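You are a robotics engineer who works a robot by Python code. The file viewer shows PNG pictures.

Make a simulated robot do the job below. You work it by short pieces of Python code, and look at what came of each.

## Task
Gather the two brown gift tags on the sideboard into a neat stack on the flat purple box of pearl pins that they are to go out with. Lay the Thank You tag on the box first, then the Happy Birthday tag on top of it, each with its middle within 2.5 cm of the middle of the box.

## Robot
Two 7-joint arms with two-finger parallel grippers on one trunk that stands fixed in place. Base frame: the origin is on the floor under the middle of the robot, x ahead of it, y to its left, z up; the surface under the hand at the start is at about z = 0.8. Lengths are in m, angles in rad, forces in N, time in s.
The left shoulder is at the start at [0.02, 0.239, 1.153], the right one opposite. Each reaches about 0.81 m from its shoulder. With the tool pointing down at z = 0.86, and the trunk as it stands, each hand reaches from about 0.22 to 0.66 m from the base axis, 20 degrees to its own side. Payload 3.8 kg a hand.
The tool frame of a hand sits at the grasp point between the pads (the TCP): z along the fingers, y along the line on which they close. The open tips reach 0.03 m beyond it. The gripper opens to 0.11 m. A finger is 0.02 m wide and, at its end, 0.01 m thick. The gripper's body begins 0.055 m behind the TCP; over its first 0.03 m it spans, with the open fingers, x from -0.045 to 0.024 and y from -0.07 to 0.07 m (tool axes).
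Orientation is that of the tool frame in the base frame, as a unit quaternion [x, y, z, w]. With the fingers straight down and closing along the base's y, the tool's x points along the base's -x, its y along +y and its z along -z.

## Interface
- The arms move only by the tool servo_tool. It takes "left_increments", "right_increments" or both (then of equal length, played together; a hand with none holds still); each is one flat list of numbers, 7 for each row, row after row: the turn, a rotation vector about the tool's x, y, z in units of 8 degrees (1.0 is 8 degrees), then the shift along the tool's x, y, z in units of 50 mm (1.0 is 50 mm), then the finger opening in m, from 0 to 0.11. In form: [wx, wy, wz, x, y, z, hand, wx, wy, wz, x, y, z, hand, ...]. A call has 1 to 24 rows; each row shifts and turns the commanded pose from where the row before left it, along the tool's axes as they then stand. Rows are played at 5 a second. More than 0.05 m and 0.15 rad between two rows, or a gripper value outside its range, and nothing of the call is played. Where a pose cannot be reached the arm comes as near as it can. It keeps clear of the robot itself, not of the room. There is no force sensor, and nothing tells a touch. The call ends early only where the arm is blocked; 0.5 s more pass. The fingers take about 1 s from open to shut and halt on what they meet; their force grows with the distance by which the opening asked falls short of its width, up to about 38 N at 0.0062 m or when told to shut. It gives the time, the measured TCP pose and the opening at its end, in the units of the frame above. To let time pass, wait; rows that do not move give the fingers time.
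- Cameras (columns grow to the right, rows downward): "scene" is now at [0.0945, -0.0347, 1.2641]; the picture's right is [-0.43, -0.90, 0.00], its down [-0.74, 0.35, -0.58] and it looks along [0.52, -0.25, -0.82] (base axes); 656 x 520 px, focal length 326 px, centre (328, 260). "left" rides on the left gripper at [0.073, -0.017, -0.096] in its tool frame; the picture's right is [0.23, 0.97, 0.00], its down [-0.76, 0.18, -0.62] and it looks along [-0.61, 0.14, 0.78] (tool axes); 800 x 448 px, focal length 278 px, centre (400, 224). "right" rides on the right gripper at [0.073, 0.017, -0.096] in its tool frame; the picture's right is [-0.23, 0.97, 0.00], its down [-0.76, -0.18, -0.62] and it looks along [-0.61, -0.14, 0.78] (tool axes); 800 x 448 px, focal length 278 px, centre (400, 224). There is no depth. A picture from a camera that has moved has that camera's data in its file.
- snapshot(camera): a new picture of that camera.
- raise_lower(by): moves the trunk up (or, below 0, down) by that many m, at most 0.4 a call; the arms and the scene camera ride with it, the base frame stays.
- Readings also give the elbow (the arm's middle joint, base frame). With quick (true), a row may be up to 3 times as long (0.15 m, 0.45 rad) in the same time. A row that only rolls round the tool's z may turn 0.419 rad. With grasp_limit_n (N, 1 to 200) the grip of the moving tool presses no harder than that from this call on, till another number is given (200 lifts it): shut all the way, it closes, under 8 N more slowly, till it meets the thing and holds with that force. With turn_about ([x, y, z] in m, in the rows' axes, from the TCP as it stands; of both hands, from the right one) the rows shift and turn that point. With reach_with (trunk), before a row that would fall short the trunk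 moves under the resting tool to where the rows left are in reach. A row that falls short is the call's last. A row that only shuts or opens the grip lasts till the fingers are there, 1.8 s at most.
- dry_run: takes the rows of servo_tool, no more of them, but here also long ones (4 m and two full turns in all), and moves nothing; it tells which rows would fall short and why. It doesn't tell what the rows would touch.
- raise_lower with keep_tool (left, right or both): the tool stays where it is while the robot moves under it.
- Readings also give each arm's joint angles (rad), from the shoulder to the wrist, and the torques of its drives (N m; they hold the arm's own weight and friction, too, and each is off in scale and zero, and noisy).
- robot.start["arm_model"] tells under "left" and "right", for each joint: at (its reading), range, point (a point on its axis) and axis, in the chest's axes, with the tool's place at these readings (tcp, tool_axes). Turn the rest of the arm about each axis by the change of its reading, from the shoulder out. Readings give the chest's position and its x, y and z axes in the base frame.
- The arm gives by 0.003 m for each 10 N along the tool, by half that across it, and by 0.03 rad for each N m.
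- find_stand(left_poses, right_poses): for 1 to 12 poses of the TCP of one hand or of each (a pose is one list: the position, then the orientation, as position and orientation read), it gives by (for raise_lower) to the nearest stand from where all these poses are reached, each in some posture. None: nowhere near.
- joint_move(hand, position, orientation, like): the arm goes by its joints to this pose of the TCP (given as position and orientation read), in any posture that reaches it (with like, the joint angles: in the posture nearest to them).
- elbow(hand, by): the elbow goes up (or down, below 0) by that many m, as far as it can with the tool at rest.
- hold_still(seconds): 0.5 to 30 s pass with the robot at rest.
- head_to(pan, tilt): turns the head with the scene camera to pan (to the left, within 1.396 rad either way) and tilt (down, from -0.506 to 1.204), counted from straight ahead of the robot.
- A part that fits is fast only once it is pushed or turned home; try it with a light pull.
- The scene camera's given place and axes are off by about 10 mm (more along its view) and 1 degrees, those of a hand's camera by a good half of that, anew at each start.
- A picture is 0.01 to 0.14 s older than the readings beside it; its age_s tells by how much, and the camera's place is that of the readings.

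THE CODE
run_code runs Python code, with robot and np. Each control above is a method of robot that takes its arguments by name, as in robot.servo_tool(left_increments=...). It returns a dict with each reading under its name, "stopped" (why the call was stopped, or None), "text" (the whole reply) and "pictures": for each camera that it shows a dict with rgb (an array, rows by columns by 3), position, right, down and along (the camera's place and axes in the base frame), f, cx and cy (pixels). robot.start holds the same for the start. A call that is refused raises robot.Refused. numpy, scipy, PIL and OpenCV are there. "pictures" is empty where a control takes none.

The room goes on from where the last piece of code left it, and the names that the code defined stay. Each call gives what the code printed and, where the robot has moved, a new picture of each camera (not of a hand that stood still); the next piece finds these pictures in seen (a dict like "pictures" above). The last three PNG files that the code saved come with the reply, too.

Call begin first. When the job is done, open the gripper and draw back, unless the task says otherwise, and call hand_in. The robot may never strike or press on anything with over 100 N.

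Request:
begin()

```text
The code runs in /workdir/runs/start0.
clock: 0.0
left_position: [0.4868, 0.0239, 1.0287]
left_orientation: [0.001, 1.0, 0.0, -0.001]
left_opening: 0.1103
left_joint angles: [1.642, 0.225, -1.468, 1.372, -1.525, 1.7, -1.986]
left_joint torques: [18.35, -1.99, 7.13, -0.88, -0.08, -0.07, -0.05]
left_elbow: [0.3396, 0.2802, 1.1797]
right_position: [0.4256, -0.3985, 1.0954]
right_orientation: [0.001, 1.0, 0.0, 0.0]
right_opening: 0.1099
right_joint angles: [1.518, 1.124, -1.084, 1.688, -1.541, 2.011, -2.574]
right_joint torques: [13.49, -0.12, 5.65, -0.51, 0.1, 0.02, -0.11]
right_elbow: [0.1827, -0.5174, 1.158]
trunk travel left (down, up): [-0.25, 0.32]
chest position: [-0.0002, -0.0004, 1.1538]
chest axes: [[1.0, -0.0004, 0.0], [0.0004, 1.0, 0.0], [0.0, 0.0, 1.0]]
head pan, tilt: [-0.44, 0.955]
at 0 s; pictures: scene, right, left
```

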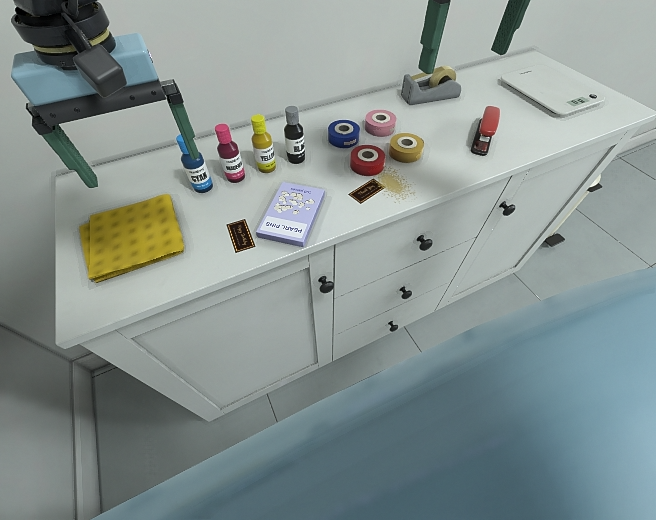

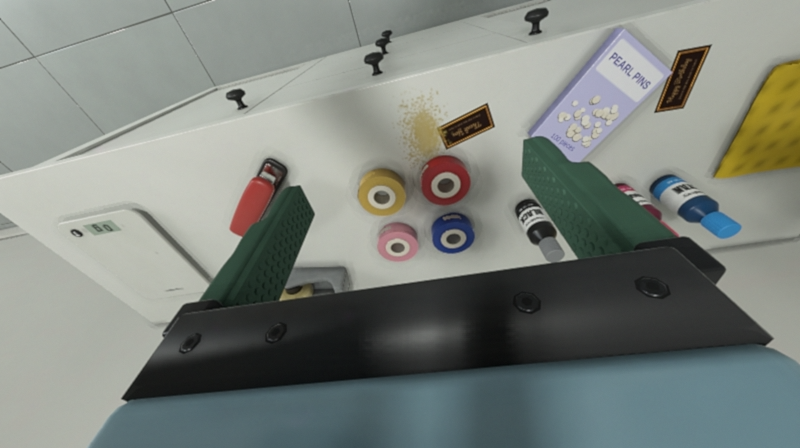

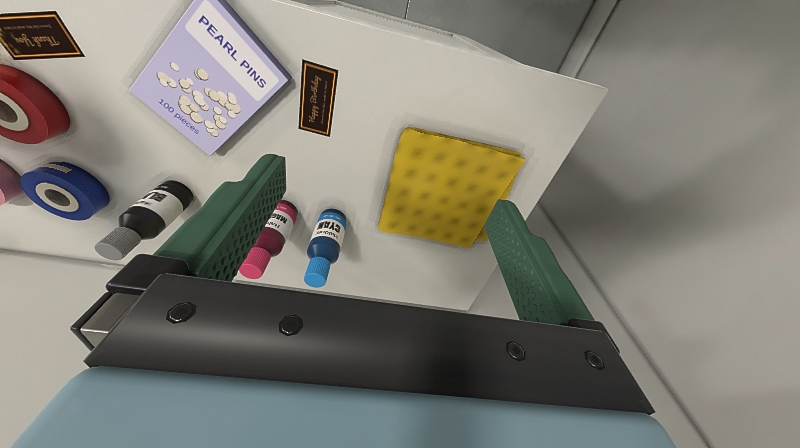

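```python
from PIL import Image
import json
S=robot.start
print(S.keys())
for k,p in S['pictures'].items():
    print(k,{a:(b if a!='rgb' else b.shape) for a,b in p.items()})
print(S['arm_model'])
def crop(p,box,s,name):
    im=Image.fromarray(p['rgb']).crop(box); im=im.resize((im.width*s,im.height*s),Image.LANCZOS); im.save(name)
crop(S['pictures']['scene'],(200,130,440,280),5,'a.png')
crop(S['pictures']['right'],(380,0,740,200),4,'b.png')
crop(S['pictures']['left'],(0,0,400,200),3,'c.png')
```

```text
dict_keys(['stopped', 'text', 'clock', 'left_position', 'left_orientation', 'left_opening', 'left_joint angles', 'left_joint torques', 'left_elbow', 'right_position', 'right_orientation', 'right_opening', 'right_joint angles', 'right_joint torques', 'right_elbow', 'trunk travel left (down, up)', 'chest position', 'chest axes', 'head pan, tilt', 'pictures', 'arm_model'])
scene {'position': array([ 0.0945, -0.0347,  1.2641]), 'right': array([-0.4265, -0.9045,  0.    ]), 'down': array([-0.7378,  0.3479, -0.5784]), 'along': array([ 0.5232, -0.2467, -0.8157]), 'f': 326.0, 'cx': 328.0, 'cy': 260.0, 'age_s': 0.019, 'rgb': (520, 656, 3)}
right {'position': array([ 0.3544, -0.3825,  1.1918]), 'right': array([ 2.272e-01,  9.738e-01, -2.000e-04]), 'down': array([ 0.7621, -0.1777,  0.6224]), 'along': array([ 0.6062, -0.1417, -0.7826]), 'f': 277.6, 'cx': 400.0, 'cy': 224.0, 'age_s': 0.047, 'rgb': (448, 800, 3)}
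left {'position': array([0.4137, 0.006 , 1.1248]), 'right': array([-0.2257,  0.9742,  0.    ]), 'down': array([0.7618, 0.1765, 0.6232]), 'along': array([ 0.6071,  0.1407, -0.782 ]), 'f': 277.6, 'cx': 400.0, 'cy': 224.0, 'age_s': 0.027, 'rgb': (448, 800, 3)}
{'left': {'at': [1.64305, 0.22445, -1.46835, 1.37235, -1.52472, 1.70082, -1.98688], 'range': [[-1.15192, 2.96706], [-0.40143, 2.56563], [-2.56563, 2.56563], [0.03491, 2.51327], [-2.86234, 2.86234], [-2.00713, 2.00713], [-3.00197, 3.00197]], 'point': [[0.02, 0.1698, 0.0], [0.02, 0.2388, 0.0], [0.114, 0.2603, 0.0068], [0.3398, 0.2819, 0.0262], [0.4049, 0.2076, 0.0399], [0.4861, 0.0241, 0.0661], [0.4861, 0.0241, 0.0111]], 'axis': [[0.0, -1.0, 0.0], [-0.0722, 0.0, 0.9974], [-0.9724, -0.2226, -0.0704], [0.0945, -0.0997, -0.9905], [-0.401, 0.9069, -0.1296], [0.9146, 0.4044, 0.0], [0.0, -0.0001, 1.0]], 'slides': [False, False, False, False, False, False, False], 'tcp': [0.4861, 0.0241, -0.1239], 'tool_axes': [[-1.0, -0.0003, 0.0], [-0.0003, 1.0, 0.0001], [0.0, 0.0001, -1.0]]}, 'right': {'at': [1.51913, 1.12312, -1.08455, 1.68826, -1.54043, 2.00992, -2.57488], 'range': [[-1.15192, 2.96706], [-0.40143, 2.56563], [-2.56563, 2.56563], [0.03491, 2.51327], [-2.86234, 2.86234], [-2.00713, 2.00713], [-3.00197, 3.00197]], 'point': [[0.02, -0.1698, 0.0], [0.02, -0.2388, 0.0], [0.0618, -0.326, -0.0022], [0.1836, -0.5181, 0.0054], [0.2719, -0.497, 0.0467], [0.4265, -0.3987, 0.1327], [0.4265, -0.3987, 0.0777]], 'axis': [[0.0, -1.0, 0.0], [-0.0517, 0.0, -0.9987], [0.4323, -0.9015, -0.0224], [-0.3749, -0.2023, 0.9047], [0.7638, 0.4857, 0.4251], [-0.5365, 0.8439, -0.0002], [0.0, -0.0002, -1.0]], 'slides': [False, False, False, False, False, False, False], 'tcp': [0.4265, -0.3988, -0.0573], 'tool_axes': [[-1.0, 0.0005, 0.0], [0.0005, 1.0, -0.0002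], [0.0, -0.0002, -1.0]]}}
at 0 s; pictures: a.png, b.png, c.png
```

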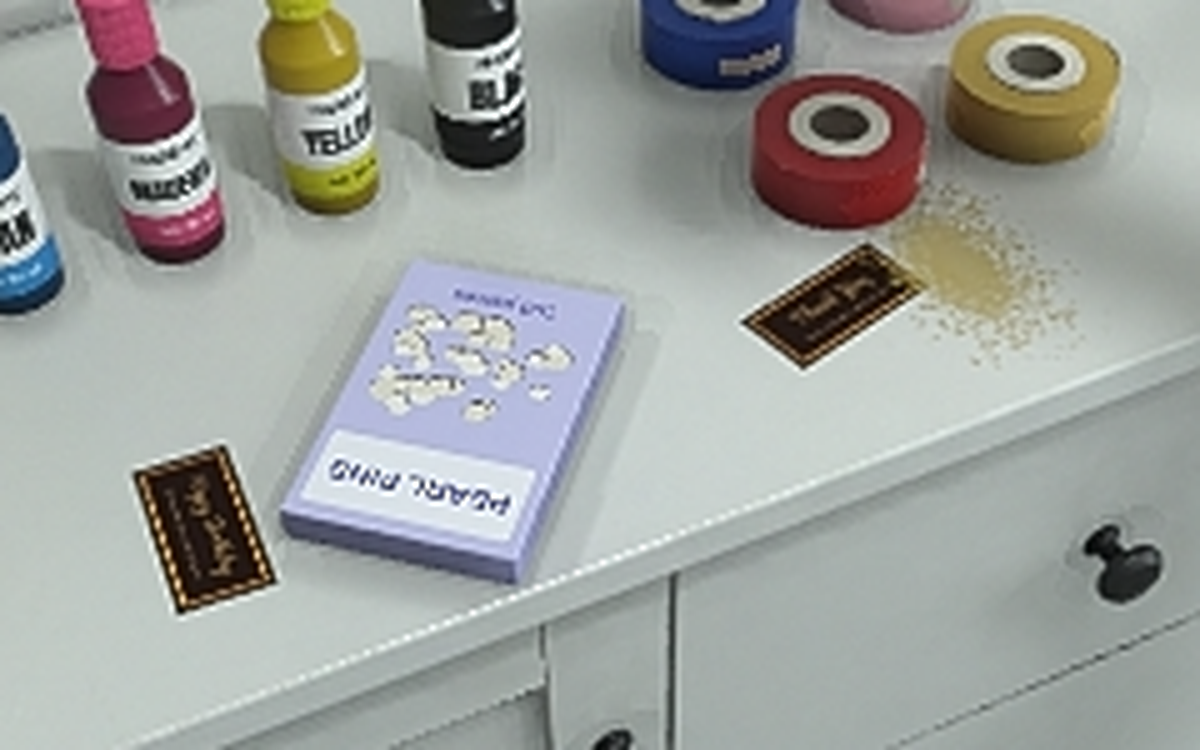

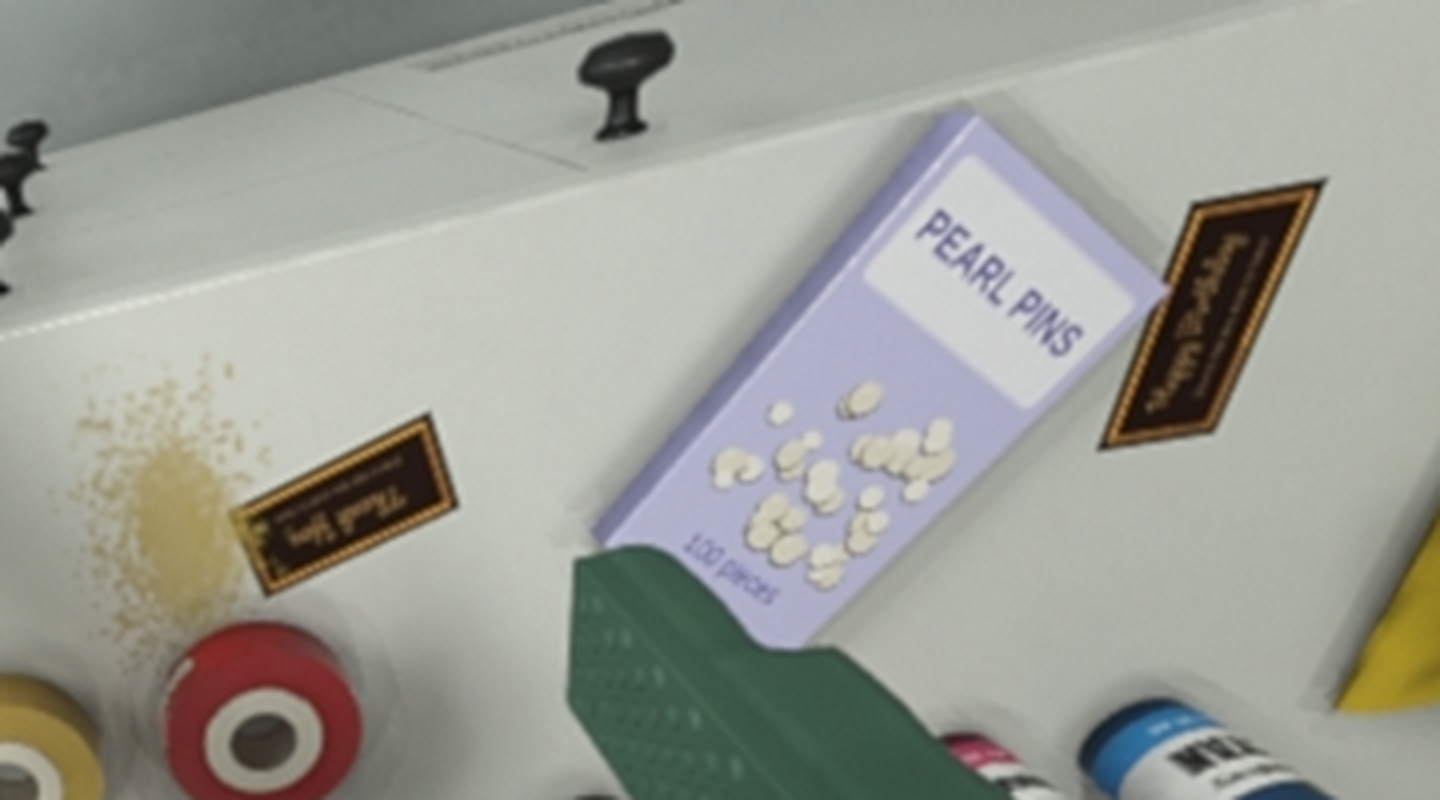

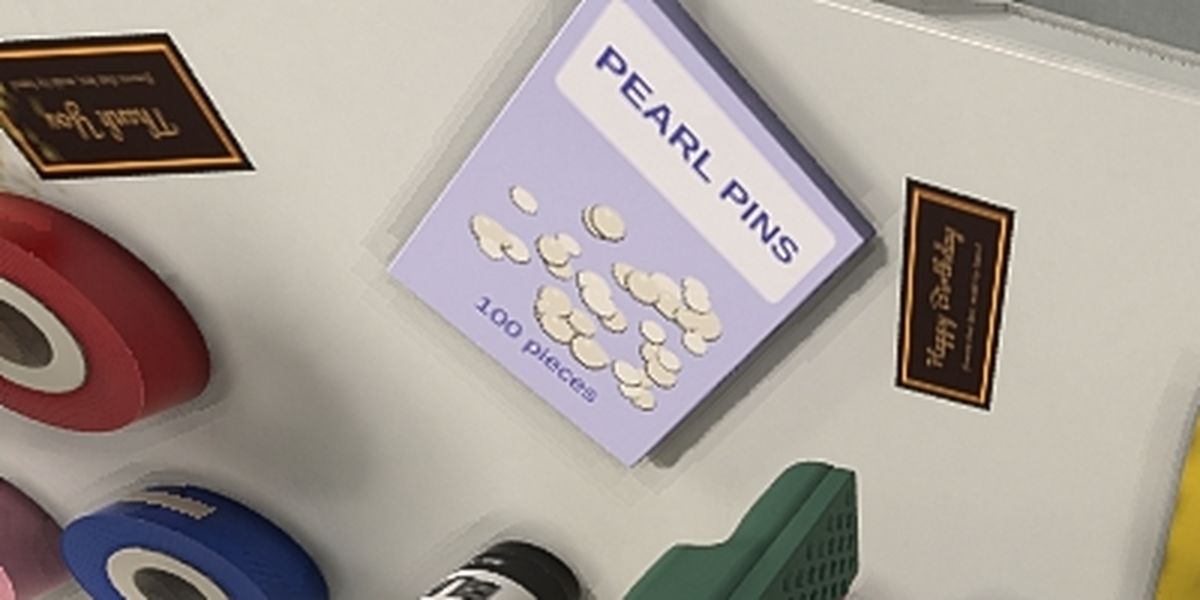

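```python
from scipy.spatial.transform import Rotation as R
def ray(p,u,v):
    d=np.array(p['along'])+np.array(p['right'])*(u-p['cx'])/p['f']+np.array(p['down'])*(v-p['cy'])/p['f']
    return np.array(p['position']),d/np.linalg.norm(d)
def onz(p,u,v,z):
    o,d=ray(p,u,v); return o+d*(z-o[2])/d[2]
def proj(p,X):
    d=np.array(X)-p['position']; z=d@p['along']
    return np.array([p['cx']+p['f']*(d@p['right'])/z,p['cy']+p['f']*(d@p['down'])/z])
def tri(obs):
    A=np.zeros((3,3));b=np.zeros(3)
    for p,u,v in obs:
        o,d=ray(p,u,v);M=np.eye(3)-np.outer(d,d);A+=M;b+=M@o
    X=np.linalg.solve(A,b)
    return X,[np.round(proj(p,X)-[u,v],1) for p,u,v in obs]
np.set_printoptions(precision=4,suppress=True)
P=S['pictures'];sc,rr,ll=P['scene'],P['right'],P['left']
a=lambda x,y:(sc,200+x/5,130+y/5)
b=lambda x,y:(rr,380+x/4,y/4)
c=lambda x,y:(ll,x/3,y/3)
F={'HB1':[a(276,583),b(1193,203),c(907,177)],'HB2':[a(179,615),b(1329,178),c(1015,210)],'HB3':[a(132,469),b(1212,433),c(990,410)],'HB4':[a(227,444),b(1099,451),c(895,387)],
'TY1':[a(803,369),b(431,412),c(167,32)],'TY2':[a(741,322),b(458,507),c(257,170)],'TY3':[a(868,242),b(268,597),c(43,180)],'TY4':[a(926,289),b(228,513)],
'B1':[a(281,510),b(1172,291),c(875,232)],'B2':[a(518,561),b(978,113)],'B3':[a(625,297),c(388,269)],'B4':[a(413,260),c(632,467)]}
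for k,o in F.items():
    print(k,*tri(o), [onz(*x,0.8)[:2] for x in o])
for x in [a(130,745),a(1190,340),b(10,333),b(1280,8),c(830,3),c(1190,100)]: print(onz(*x,0.8))
```

```text
HB1 [ 0.4736 -0.0731  0.807 ] [array([ 1.5, -2.7]), array([-1.5,  1.7]), array([ 5.9, -3.7])] [array([ 0.4747, -0.0693]), array([ 0.4743, -0.0663]), array([ 0.4796, -0.0805])]
HB2 [ 0.4752 -0.0376  0.8068] [array([ 1.3, -2.9]), array([-2.4,  1.5]), array([ 5.8, -3.7])] [array([ 0.4756, -0.0338]), array([ 0.4764, -0.0293]), array([ 0.4813, -0.044 ])]
HB3 [ 0.5477 -0.0411  0.8067] [array([ 1.7, -2.2]), array([-0.7,  1. ]), array([ 4.7, -2.3])] [array([ 0.5503, -0.0368]), array([ 0.5499, -0.0347]), array([ 0.5546, -0.0473])]
HB4 [ 0.5453 -0.0767  0.8076] [array([ 1.3, -2.6]), array([-0.8,  1.1]), array([ 4.9, -3.3])] [array([ 0.5473, -0.0731]), array([ 0.5477, -0.0701]), array([ 0.5537, -0.0842])]
TY1 [ 0.4851 -0.2926  0.8062] [array([ 1.3, -1.3]), array([0.7, 3.1]), array([ 4.1, -4.9])] [array([ 0.4884, -0.2921]), array([ 0.483, -0.292]), array([ 0.4914, -0.304 ])]
TY2 [ 0.5201 -0.2837  0.8047] [array([ 1.4, -1.2]), array([1., 3.]), array([ 4.1, -4.4])] [array([ 0.5227, -0.2821]), array([ 0.5175, -0.2838]), array([ 0.5269, -0.2939])]
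TY3 [ 0.5382 -0.3526  0.8063] [array([ 1.3, -0.9]), array([1.2, 3.3]), array([ 3.5, -5. ])] [array([ 0.5429, -0.3531]), array([ 0.5356, -0.3532]), array([ 0.5466, -0.3659])]
TY4 [ 0.5041 -0.3613  0.8   ] [array([1.3, 0.9]), array([1.5, 1.7])] [array([ 0.5074, -0.3603]), array([ 0.5012, -0.3631])]
B1 [ 0.4914 -0.0818  0.821 ] [array([ 0.7, -1.7]), array([-0.9,  0.3]), array([ 3.3, -1.7])] [array([ 0.5068, -0.0816]), array([ 0.4991, -0.0637]), array([ 0.4992, -0.0913])]
B2 [ 0.4317 -0.1471  0.8194] [array([0.2, 0.1]), array([0.2, 0.3])] [array([ 0.4469, -0.1519]), array([ 0.4354, -0.1352])]
B3 [ 0.5392 -0.2396  0.8215] [array([ 0.8, -2. ]), array([ 4.3, -1.8])] [array([ 0.5562, -0.2456]), array([ 0.5511, -0.2621])]
B4 [ 0.595  -0.172   0.8225] [array([ 1. , -2.3]), array([ 4.2, -2.2])] [array([ 0.6147, -0.1745]), array([ 0.6128, -0.1909])]
[ 0.4298 -0.0038  0.8   ]
[ 0.4362 -0.4412  0.8   ]
[ 0.4277 -0.4228  0.8   ]
[ 0.4285 -0.0604  0.8   ]
[ 0.4379 -0.1039  0.8   ]
[0.4369 0.0081 0.8   ]
at 0 s; pictures: none, as the robot has not moved
```

```python
import cv2, pickle
from scipy.spatial.transform import Slerp
R0=R.from_quat([0,1,0,0])
def Rz(deg): return R.from_euler('z',deg,degrees=True)
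def down(yaw): return Rz(yaw)*R0
last=dict(S)
cmd={h:[np.array(S[h+'_position']),R.from_quat(S[h+'_orientation']),0.11] for h in('left','right')}
def mkrows(p0,r0,p1,r1,o0,o1,step=0.03,astep=0.12,n=None):
    ang=(r0.inv()*r1).magnitude();d=np.linalg.norm(p1-p0)
    if n is None:n=max(1,int(np.ceil(d/step-1e-9)),int(np.ceil(ang/astep-1e-9)))
    rv=(r0.inv()*r1).as_rotvec()/n;rows=[];r=r0
    for i in range(n):
        rows.append(list(rv/np.radians(8))+list(r.inv().apply((p1-p0)/n)/0.05)+[float(o0+(o1-o0)*(i+1)/n)])
        r=r*R.from_rotvec(rv)
    return rows
def pose(h): return np.array(last[h+'_position']),R.from_quat(last[h+'_orientation'])
def rep(h):
    p,r=pose(h);e=(r*cmd[h][1].inv()).as_rotvec()
    print(h,'t',last['clock'],'pos',p,'err mm',np.round((p-cmd[h][0])*1000,1),'rot err',np.round(e,3),'open',last[h+'_opening'],'tq',last[h+'_joint torques'],'stopped',last['stopped'])
def move(h,p=None,r=None,o=None,step=0.03,astep=0.12,n=None,extra=0,quiet=False,**kw):
    global last
    p0,r0,o0=cmd[h]
    p1=p0 if p is None else np.array(p,float); r1=r0 if r is None else r; o1=o0 if o is None else o
    rows=mkrows(p0,r0,p1,r1,o1,o1,step,astep,n)+[[0]*6+[o1]]*extra
    for i in range(0,len(rows),24):
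        res=robot.servo_tool(**{h+'_increments':[float(x) for row in rows[i:i+24] for x in row]},**kw)
        last.update(res)
        if res['stopped']:
            print('STOPPED',res['text']); cmd[h]=[*pose(h),o1]; return res
    cmd[h]=[p1,r1,o1]
    if not quiet: rep(h)
    return res
def dry(h,p,r):
    p0,r0,o0=cmd[h]
    rows=mkrows(p0,r0,np.array(p,float),r,o0,o0,0.05,0.15)
    if len(rows)>24: rows=mkrows(p0,r0,np.array(p,float),r,o0,o0,n=24)
    return robot.dry_run(**{h+'_increments':[float(x) for row in rows for x in row]})['text']
views=[]
def snap(cam,name=None):
    res=robot.snapshot(camera=cam);p=dict(res['pictures'][cam]);p['cam']=cam
    if cam!='scene': p['tcp']=pose(cam)
    views.append(p)
    if name: Image.fromarray(p['rgb']).save(name)
    return p
print(dry('right',[0.48,-0.30,0.98],down(0)))
res=move('right',[0.48,-0.30,0.98],down(0))
print(res['text']); print(res['pictures'].keys())
res=robot.snapshot(camera='right');print(res['text'],res.keys())
v=snap('right')
```

```text
every row is in reach
right t 1.7 pos [ 0.4766 -0.3035  0.9783] err mm [-3.4 -3.5 -1.7] rot err [-0.002  0.002 -0.004] open 0.1099 tq [15.4, 0.9, 6.63, 0.1, 0.05, -0.04, -0.03] stopped None
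clock: 1.7
left_position: [0.4867, 0.0239, 1.0288]
left_orientation: [0.001, 1.0, 0.0, -0.001]
left_opening: 0.1103
left_joint angles: [1.639, 0.223, -1.466, 1.372, -1.529, 1.702, -1.986]
left_joint torques: [18.2, -1.88, 7.06, -1.09, -0.07, -0.08, -0.04]
left_elbow: [0.3396, 0.2802, 1.1797]
right_position: [0.4766, -0.3035, 0.9783]
right_orientation: [0.002, 1.0, -0.001, -0.001]
right_opening: 0.1099
right_joint angles: [1.417, 0.913, -1.311, 1.658, -1.653, 1.717, -2.414]
right_joint torques: [15.4, 0.9, 6.63, 0.1, 0.05, -0.04, -0.03]
right_elbow: [0.2369, -0.4786, 1.1283]
right joints allow a turn about the tool's z of: [5.411, -0.524]
trunk travel left (down, up): [-0.25, 0.32]
chest position: [0.0003, -0.0006, 1.1548]
chest axes: [[1.0, 0.0, 0.0001], [0.0, 1.0, 0.0001], [-0.0001, -0.0001, 1.0]]
head pan, tilt: [-0.44, 0.955]
dict_keys([])
taken dict_keys(['stopped', 'text', 'taken', 'pictures'])
at 2 s; pictures: scene, right
```

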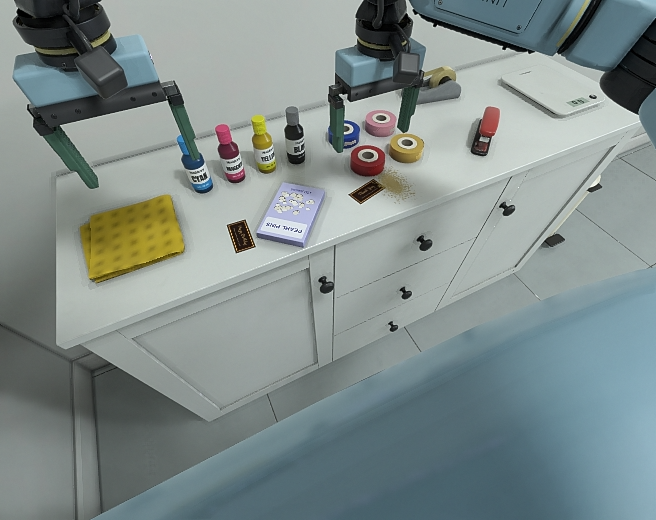

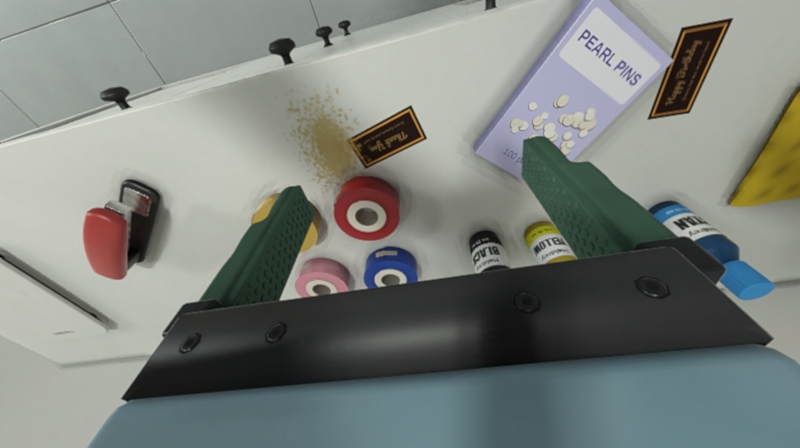

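```python
def hold(s=0.5,h='right'):
    res=robot.hold_still(seconds=s);last.update(res);rep(h)
hold(1)
views.clear()
v=snap('right');print({k:x for k,x in v.items() if k!='rgb'})
move('right',[0.50,-0.26,0.95],down(-40),extra=2);hold()
v=snap('right','a.png')
move('right',[0.50,-0.31,0.93],down(-75),extra=2);hold()
v=snap('right','b.png')
```

```text
right t 2.7 pos [ 0.4771 -0.3032  0.9781] err mm [-2.9 -3.2 -1.9] rot err [ 0.     0.    -0.002] open 0.1099 tq [16.17, 0.66, 6.04, 0.3, 0.11, 0.04, -0.09] stopped None
{'position': array([ 0.4062, -0.2854,  1.0747]), 'right': array([0.2286, 0.9735, 0.0006]), 'down': array([ 0.7615, -0.1792,  0.6229]), 'along': array([ 0.6065, -0.142 , -0.7823]), 'f': 277.6, 'cx': 400.0, 'cy': 224.0, 'age_s': 0.038, 'cam': 'right', 'tcp': (array([ 0.4771, -0.3032,  0.9781]), Rotation.from_matrix(array([[-1.   ,  0.002,  0.   ],
                            [ 0.002,  1.   ,  0.   ],
                            [ 0.   ,  0.   , -1.   ]])))}
right t 4.4 pos [ 0.5013 -0.2619  0.9507] err mm [ 1.3 -1.9  0.7] rot err [-0.001  0.004 -0.002] open 0.1099 tq [17.43, 0.55, 7.0, 0.22, 0.09, -0.06, -0.08] stopped None
right t 4.9 pos [ 0.5013 -0.262   0.9509] err mm [ 1.3 -2.   0.9] rot err [0.    0.006 0.   ] open 0.1099 tq [17.42, 0.47, 6.62, 0.46, 0.11, -0.01, -0.12] stopped None
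right t 6.6 pos [ 0.5011 -0.311   0.93  ] err mm [ 1.1 -1.   0. ] rot err [ 0.002  0.003 -0.001] open 0.1099 tq [16.17, 1.2, 6.0, 0.48, -0.02, -0.02, -0.08] stopped None
right t 7.1 pos [ 0.501  -0.3111  0.9299] err mm [ 1.  -1.1 -0.1] rot err [-0.     0.003  0.005] open 0.1099 tq [17.27, 0.45, 6.32, 0.31, 0.11, 0.01, -0.06] stopped None
at 7 s; pictures: scene, right, a.png, b.png
```

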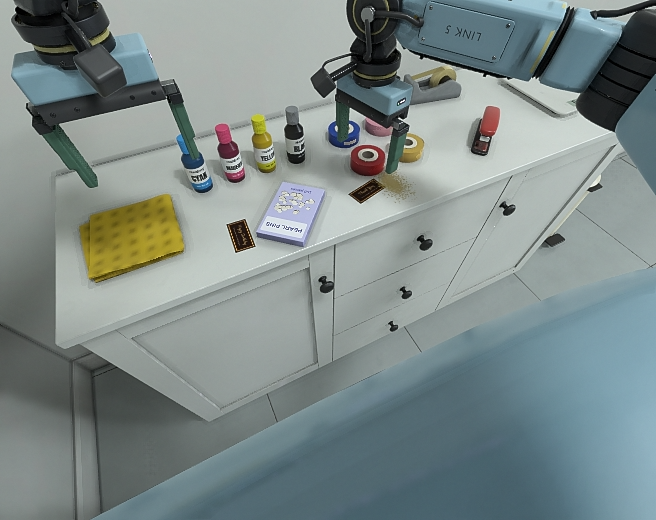

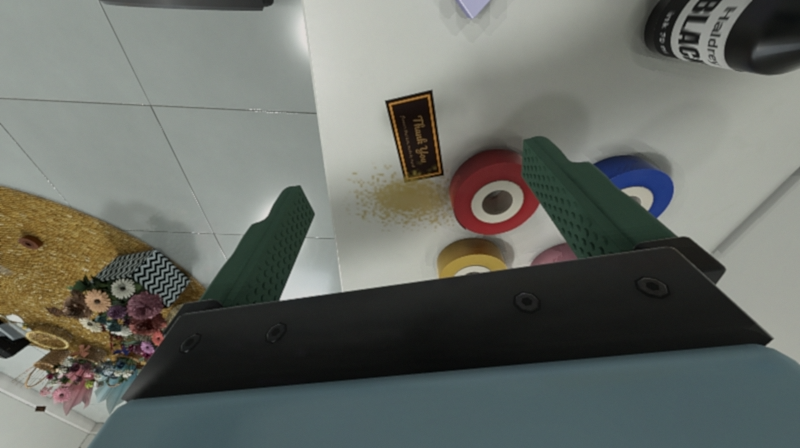

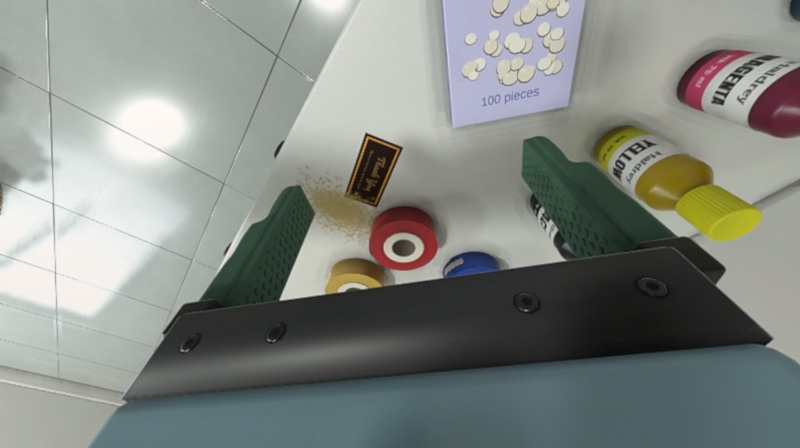

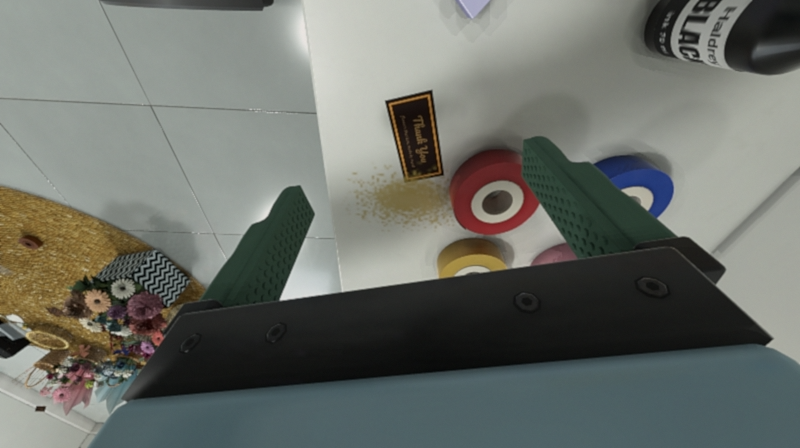

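```python
for p,y in [([0.49,-0.32,0.95],-135),([0.50,-0.33,0.88],-80),([0.49,-0.31,0.89],-20),([0.50,-0.21,0.96],0)]:
    move('right',p,down(y),extra=2,quiet=True);hold()
    v=snap('right')
ims=[Image.fromarray(v['rgb']) for v in views[-4:]]
W=Image.new('RGB',(1600,896))
for i,im in enumerate(ims):W.paste(im,((i%2)*800,(i//2)*448))
W.save('a.png')
```

```text
right t 9.9 pos [ 0.4898 -0.3196  0.9524] err mm [-0.2  0.4  2.4] rot err [-0.002 -0.001 -0.001] open 0.1099 tq [16.45, 0.59, 6.44, -0.07, 0.07, 0.0, -0.09] stopped None
right t 12.7 pos [ 0.5021 -0.3289  0.8804] err mm [2.1 1.1 0.4] rot err [-0.003  0.003 -0.   ] open 0.1099 tq [16.88, 1.77, 6.37, 0.66, 0.08, 0.05, -0.04] stopped None
right t 15.5 pos [ 0.4902 -0.311   0.8915] err mm [ 0.2 -1.   1.5] rot err [ 0.004 -0.001  0.001] open 0.1099 tq [16.26, 0.66, 6.4, 0.74, 0.14, -0.02, 0.0] stopped None
right t 17.6 pos [ 0.4984 -0.2066  0.9631] err mm [-1.6  3.4  3.1] rot err [-0.002 -0.002 -0.004] open 0.1099 tq [17.83, -0.07, 6.46, 0.28, 0.06, 0.0, -0.06] stopped None
at 18 s; pictures: scene, right, a.png
```

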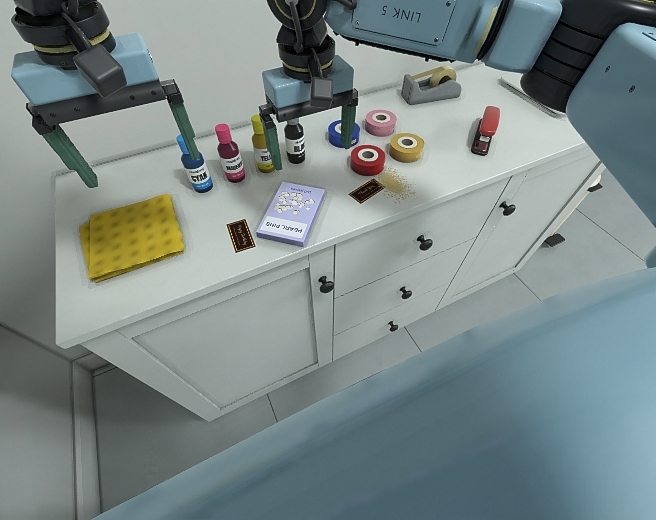

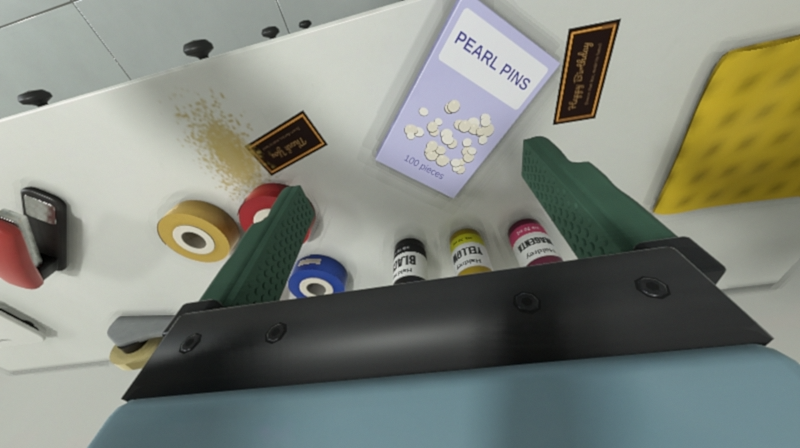

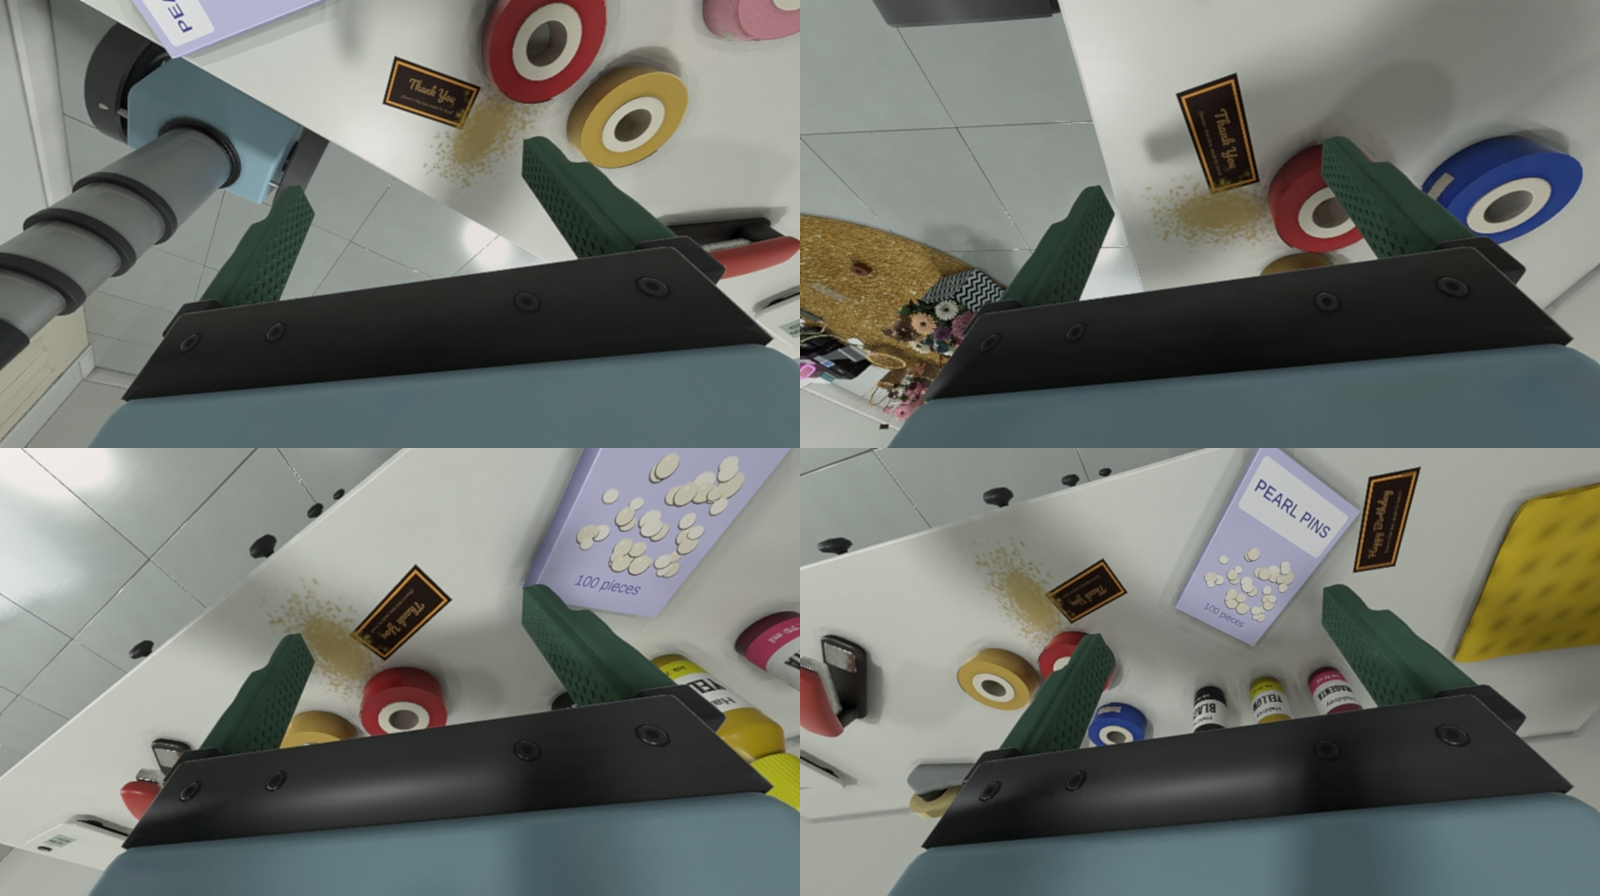

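```python
from scipy.ndimage import map_coordinates
from scipy.optimize import least_squares
def refine(p,q,w=5,ch=2,it=3,sign=1):
    g=p['rgb'][:,:,ch].astype(float) if ch is not None else p['g']
    q=np.array(q,float)
    for k in range(it):
        c=q.mean(0);L=[]
        for i in range(4):
            A,B=q[i],q[(i+1)%4];t=(B-A)/np.linalg.norm(B-A);n=np.array([t[1],-t[0]])
            if n@(A-c)<0:n=-n
            pts=[];ss=np.arange(-w,w+.01,0.25)
            for f in np.linspace(0.12,0.88,25):
                X=A+(B-A)*f+ss[:,None]*n
                pr=map_coordinates(g,[X[:,1]-.5,X[:,0]-.5],order=1,mode='nearest')
                d=sign*(pr[4:]-pr[:-4]);j=np.argmax(d);lo,hi=max(0,j-4),min(len(d),j+5)
                ww=np.clip(d[lo:hi]-0.3*d[j],0,None)+1e-9;s=(ss[2:-2][lo:hi]*ww).sum()/ww.sum()
                pts.append(A+(B-A)*f+s*n)
            vx,vy,x0,y0=cv2.fitLine(np.float32(pts),cv2.DIST_HUBER,0.4,0.01,0.01).ravel()
            L.append(np.cross([x0,y0,1],[x0+vx,y0+vy,1]))
        q=np.array([(lambda h:h[:2]/h[2])(np.cross(L[i-1],L[i])) for i in range(4)]);w=max(2.5,w*0.6)
    return q
TY=np.array([[0.4851,-0.2926,0.803],[0.5201,-0.2837,0.803],[0.5382,-0.3526,0.803],[0.5035,-0.3613,0.803]])
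HB=np.array([[0.4736,-0.069,0.803],[0.4752,-0.033,0.803],[0.5477,-0.037,0.803],[0.5453,-0.073,0.803]])
obs=[];tiles=[]
def tile(p,q,sz=300):
    c=q.mean(0);r=max(np.abs(q-c).max()*1.4,30);s=sz/(2*r)
    M=np.array([[s,0,-(c[0]-r-.5)*s-.5],[0,s,-(c[1]-r-.5)*s-.5]]);im=cv2.warpAffine(p['rgb'],M,(sz,sz),flags=cv2.INTER_CUBIC)
    for x in q: cv2.circle(im,tuple(int(round(t)) for t in (x-(c-r))*s),2,(255,0,0),-1)
    return im
for i,v in enumerate(views):
    for nm,T in(('TY',TY),('HB',HB)):
        q=np.array([proj(v,X) for X in T])
        if nm=='HB' and i not in(0,6):continue
        q2=refine(v,q,w=9,it=4);obs.append((i,nm,q2));tiles.append(tile(v,q2));print(i,nm,np.round(q2-q,1).tolist())
while len(tiles)%5:tiles.append(tiles[0]*0)
Image.fromarray(np.vstack([np.hstack(tiles[i:i+5]) for i in range(0,len(tiles),5)])).save('a.png')
```

```text
0 TY [[-1.0, -4.5], [-0.6, -4.1], [-2.3, -3.4], [-3.0, -3.9]]
0 HB [[0.0, -1.2], [0.5, -0.5], [-0.2, 0.5], [-0.9, 0.7]]
1 TY [[1.4, -0.5], [1.1, -0.7], [0.5, 0.4], [0.3, 0.4]]
2 TY [[5.8, 2.7], [5.2, 2.7], [4.3, 3.3], [4.5, 3.4]]
3 TY [[3.3, -1.7], [0.7, -2.6], [4.3, -0.5], [3.1, -0.8]]
4 TY [[6.5, 5.1], [5.8, 5.5], [4.3, 5.3], [5.0, 5.3]]
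5 TY [[-3.7, -1.2], [-3.4, -1.4], [-4.1, -0.5], [-4.8, -0.3]]
6 TY [[-2.2, -5.4], [-2.0, -5.1], [-3.0, -4.3], [-3.7, -4.7]]
6 HB [[-3.2, -2.0], [-3.2, -1.2], [-3.0, -0.5], [-3.0, -0.4]]
at 18 s; pictures: a.png
```

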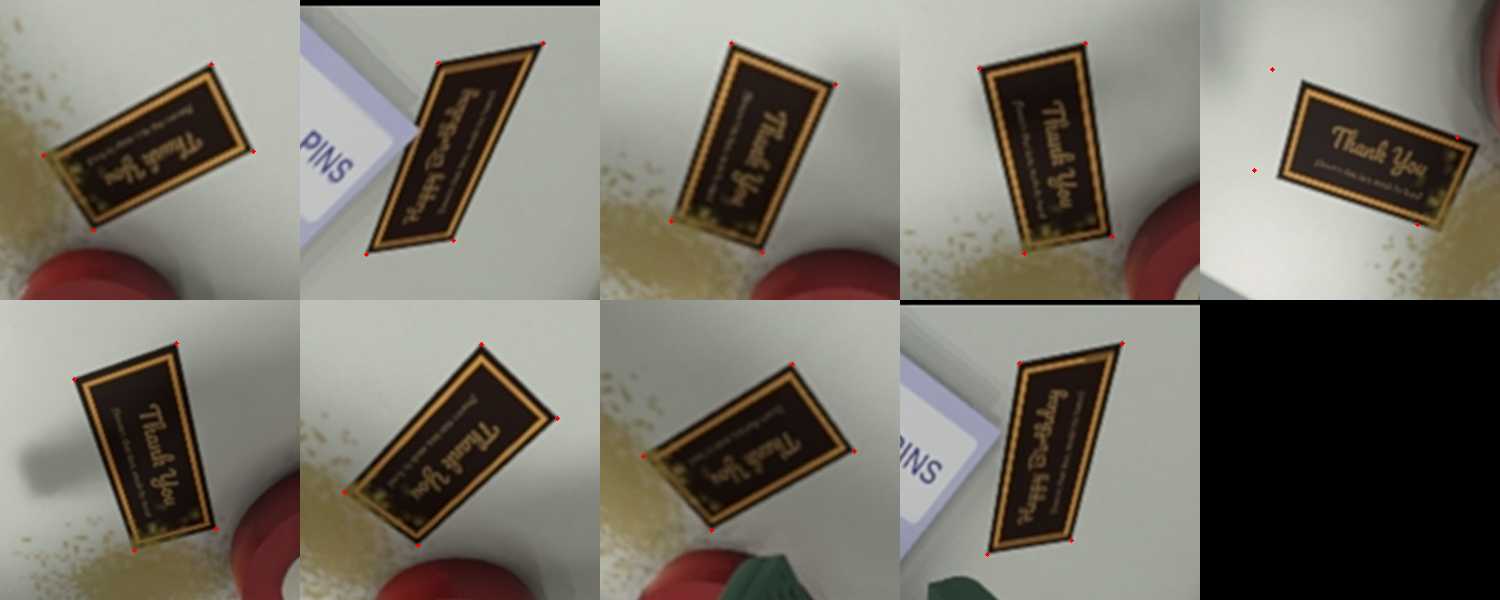

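```python
obs=[o for o in obs if o[0]!=3]
obs.append((3,'TY',refine(views[3],[[383,102],[395,57],[480,86],[461,129]],w=4)))
obs.append((6,'BX',refine(views[6],[[560,62],[462,-6],[375,158],[455,197]],w=3,ch=None) if False else None));obs.pop()
def rect(x,y,z,a,L,W):
    t=np.array([np.cos(a),np.sin(a),0]);n=np.array([-np.sin(a),np.cos(a),0]);c=np.array([x,y,z])
    return np.array([c-t*L/2-n*W/2,c-t*L/2+n*W/2,c+t*L/2+n*W/2,c+t*L/2-n*W/2])
def fixcam(v,d,dd=None):
    Rm=np.array([v['right'],v['down'],v['along']]).T;w=dict(v)
    w['position']=v['position']+Rm@d[:3];Rn=Rm@R.from_rotvec(d[3:6]).as_matrix()
    if dd is not None: w['position']=w['position']+dd[:3];Rn=R.from_rotvec(dd[3:]).as_matrix()@Rn
    w['right'],w['down'],w['along']=Rn.T;return w
def resid(x):
    d=x[:6];z,L,W=x[6:9];T={'TY':rect(x[9],x[10],z,x[11],L,W),'HB':rect(x[12],x[13],z,x[14],L,W)};dv=x[15:].reshape(-1,6);r=[]
    for i,nm,q in obs:
        w=fixcam(views[i],d,dv[i]);r+=list(((np.array([proj(w,X) for X in T[nm]])-q)/0.5).ravel())
    r+=list(d[:3]/0.006)+list(d[3:]/0.01)+list((dv/[.0005,.0005,.0005,.002,.002,.002]).ravel())
    return np.array(r)
x0=np.r_[np.zeros(6),0.803,0.072,0.036,0.512,-0.322,np.radians(-75),0.51,-0.053,np.radians(-3),np.zeros(6*len(views))]
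sol=least_squares(resid,x0,x_scale=0.01);x=sol.x;sd=np.sqrt(np.diag(np.linalg.inv(sol.jac.T@sol.jac)))
print(x[:15],sd[:15],np.degrees(x[[11,14]]),sol.cost);print(np.round(sol.fun[:8*len(obs)].reshape(-1,8)*.5,1));print(x[15:].reshape(-1,6))
DR=x[:6].copy();ZT=x[6];TL,TW=x[7:9];ty=x[9:12].copy();hb=x[12:15].copy()
crop(views[6],(340,0,640,220),5,'a.png')
crop(views[4],(260,50,620,270),4,'b.png')
```

```text
[-0.0032  0.0032  0.0027  0.0002 -0.0086 -0.0076  0.8021  0.0728  0.0359
  0.5101 -0.3305 -1.3151  0.5117 -0.0624 -0.0583] [0.0008 0.0039 0.0047 0.0045 0.0045 0.0057 0.0063 0.0006 0.0003 0.0005
 0.0005 0.007  0.0016 0.0018 0.0075] [-75.3493  -3.3376] 6.967044239314419
[[ 0.   0.  -0.  -0.  -0.  -0.   0.1  0. ]
 [-0.1 -0.1 -0.1 -0.1 -0.1  0.1  0.1  0. ]
 [-0.1  0.2 -0.2  0.2 -0.1 -0.1  0.1 -0.1]
 [-0.1  0.2 -0.   0.2 -0.1  0.  -0.  -0.1]
 [ 0.3  0.1 -0.1  0.1  0.1 -0.1 -0.1 -0.2]
 [ 0.1 -0.2  0.2 -0.1 -0.1  0.1  0.  -0.1]
 [-0.1  0.   0.   0.1 -0.  -0.   0.1 -0.1]
 [ 0.  -0.   0.1 -0.1  0.1  0.1 -0.1  0.2]
 [-0.2 -0.1 -0.2 -0.1  0.3 -0.1 -0.   0. ]]
[[-0.     -0.     -0.0002 -0.0006  0.0003  0.0003]
 [-0.0001 -0.0004  0.0001 -0.0016  0.0003 -0.0005]
 [-0.0002 -0.0004  0.0001 -0.0015  0.0006 -0.0003]
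 [ 0.0002  0.0004  0.0001  0.0014 -0.0008 -0.    ]
 [ 0.0002 -0.0002 -0.0001 -0.0002 -0.0006  0.0003]
 [-0.0002  0.0006 -0.0001  0.0018  0.0006  0.0004]
 [ 0.      0.0001  0.0002  0.0009 -0.0005 -0.0002]]
at 18 s; pictures: a.png, b.png
```

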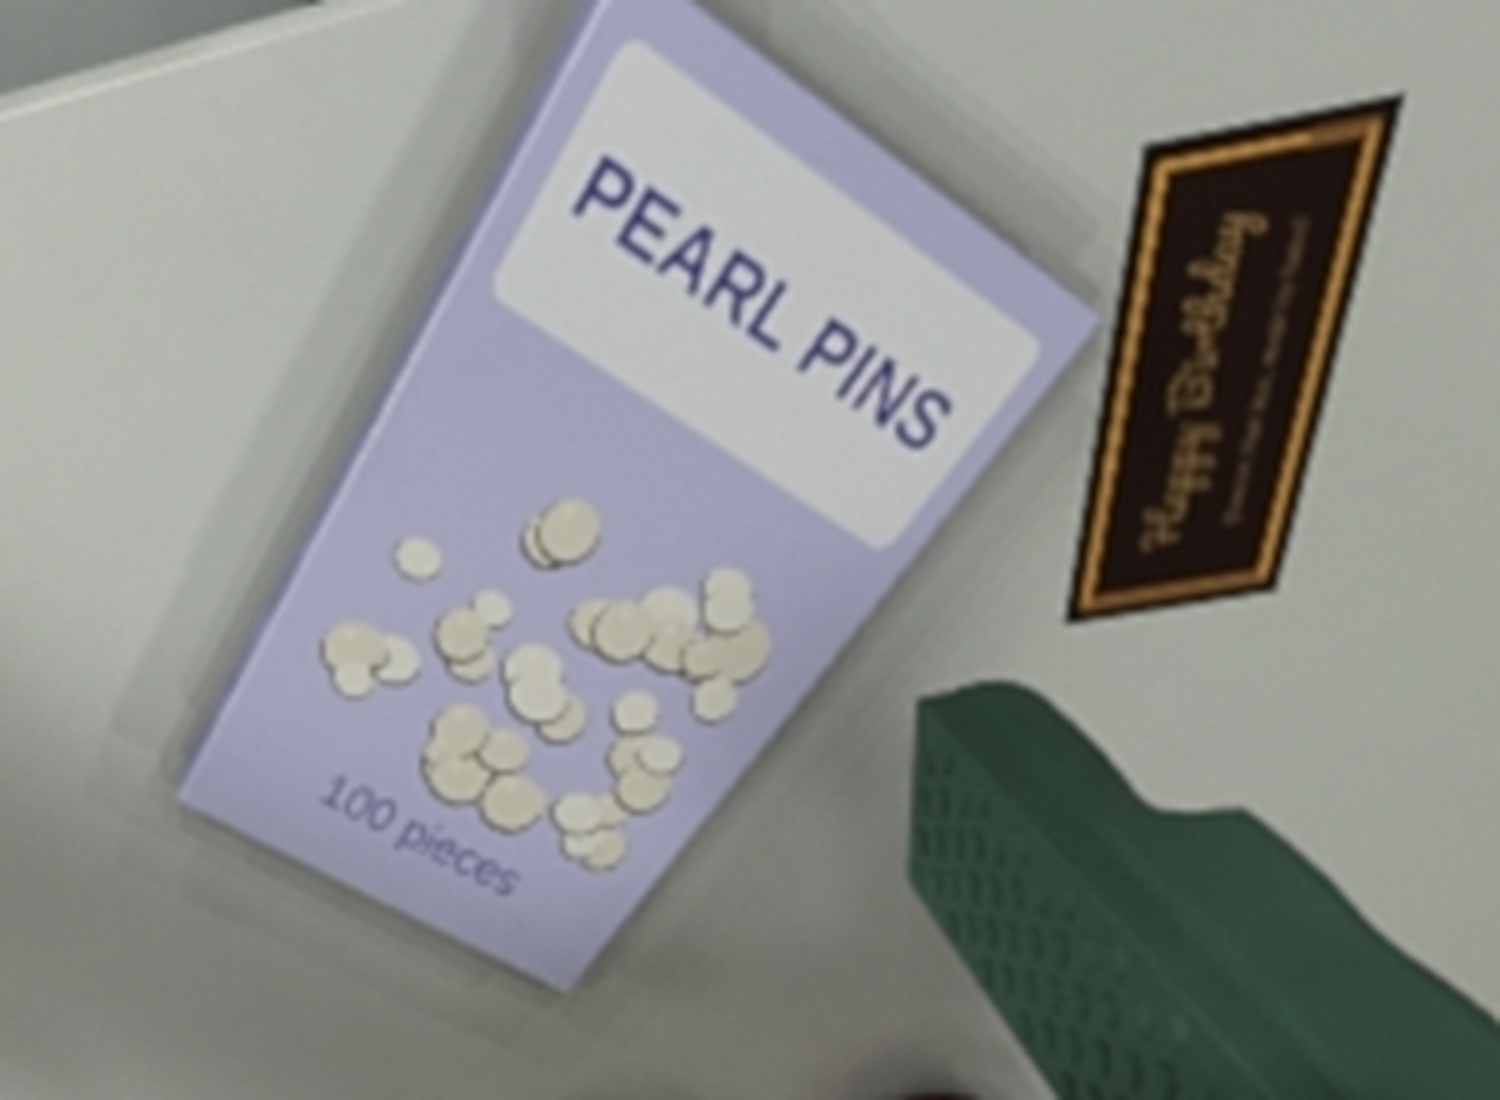

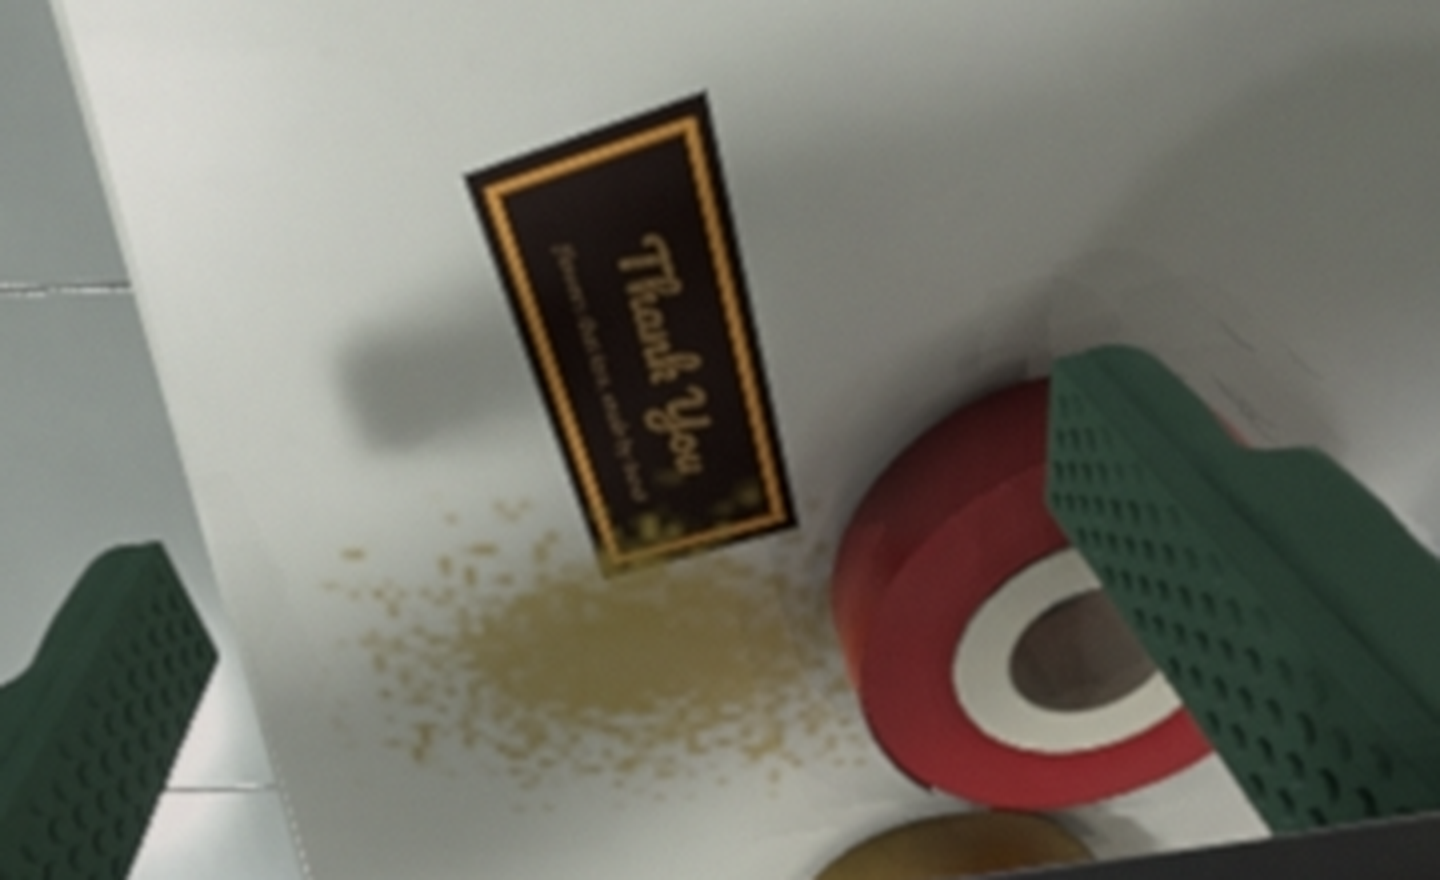

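```python
def V(i): return fixcam(views[i],DR)
w6=V(6);w1=V(1);w5=V(5);w4=V(4);w2=V(2);w3=V(3);w0=V(0);ws=fixcam(rr,DR)
B3,e=tri([(w6,340+177/5,797/5),(w1,452.5,127.5),(w2,472,19),(w0,474,150)]);print(B3,e)
B4,e=tri([(w6,340+569/5,993/5),(w1,569,107),(w5,657,617-448)]);print(B4,e)
B1,e=tri([(w6,340+1103/5,318/5),(ws,380+1172/4,291/4),(w0,673,59)]);print(B1,e)
B2=onz(ws,380+978/4,113/4,0.818);print(B2)
print('roll',tri([(w2,497,202),(w1,404,247),(w0,367,216),(w5,404,720-448)]))
for u,v in[(260+832/4,50+590/4),(260+900/4,50+455/4),(260+1000/4,50+388/4)]: print(onz(w4,u,v,ZT))
print('TY',rect(*ty[:2],ZT,ty[2],TL,TW))
print('edge',onz(w4,260+130/4,50+285/4,ZT),onz(w6,340,100/5,ZT))
# fingertips
p,r=views[4]['tcp']
for sx in(-.01,.01):
  for sy in(-.055,.055): print(sx,sy,(proj(w4,p+r.apply([sx,sy,.03]))-[260,50])*4)
```

```text
[ 0.5375 -0.2468  0.8135] [array([ 1. , -0.7]), array([-0.6, -0.1]), array([-0.7,  1.5]), array([0.2, 1.1])]
[ 0.5983 -0.1797  0.8154] [array([0.8, 0.5]), array([-1.5,  0.2]), array([0. , 0.1])]
[ 0.4925 -0.0894  0.8184] [array([-0.2,  0.3]), array([ 0.5, -0.6]), array([-0.6,  0.6])]
[ 0.4332 -0.1565  0.818 ]
roll (array([ 0.5812, -0.3705,  0.8278]), [array([-0. ,  0.5]), array([-0.3,  0.8]), array([-0.3,  0.2]), array([ 1.3, -1.5])])
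[ 0.5436 -0.3748  0.8021]
[ 0.5525 -0.3478  0.8021]
[ 0.5671 -0.3365  0.8021]
TY [[ 0.4835 -0.2999  0.8021]
 [ 0.5183 -0.2908  0.8021]
 [ 0.5367 -0.3612  0.8021]
 [ 0.5019 -0.3702  0.8021]]
edge [ 0.4293 -0.3126  0.8021] [ 0.4295 -0.2444  0.8021]
-0.01 -0.055 [238.3364 649.3346]
-0.01 0.055 [1049.3543  493.5613]
0.01 -0.055 [176.2458 528.2705]
0.01 0.055 [1055.9151  342.0117]
at 18 s; pictures: none, as the robot has not moved
```

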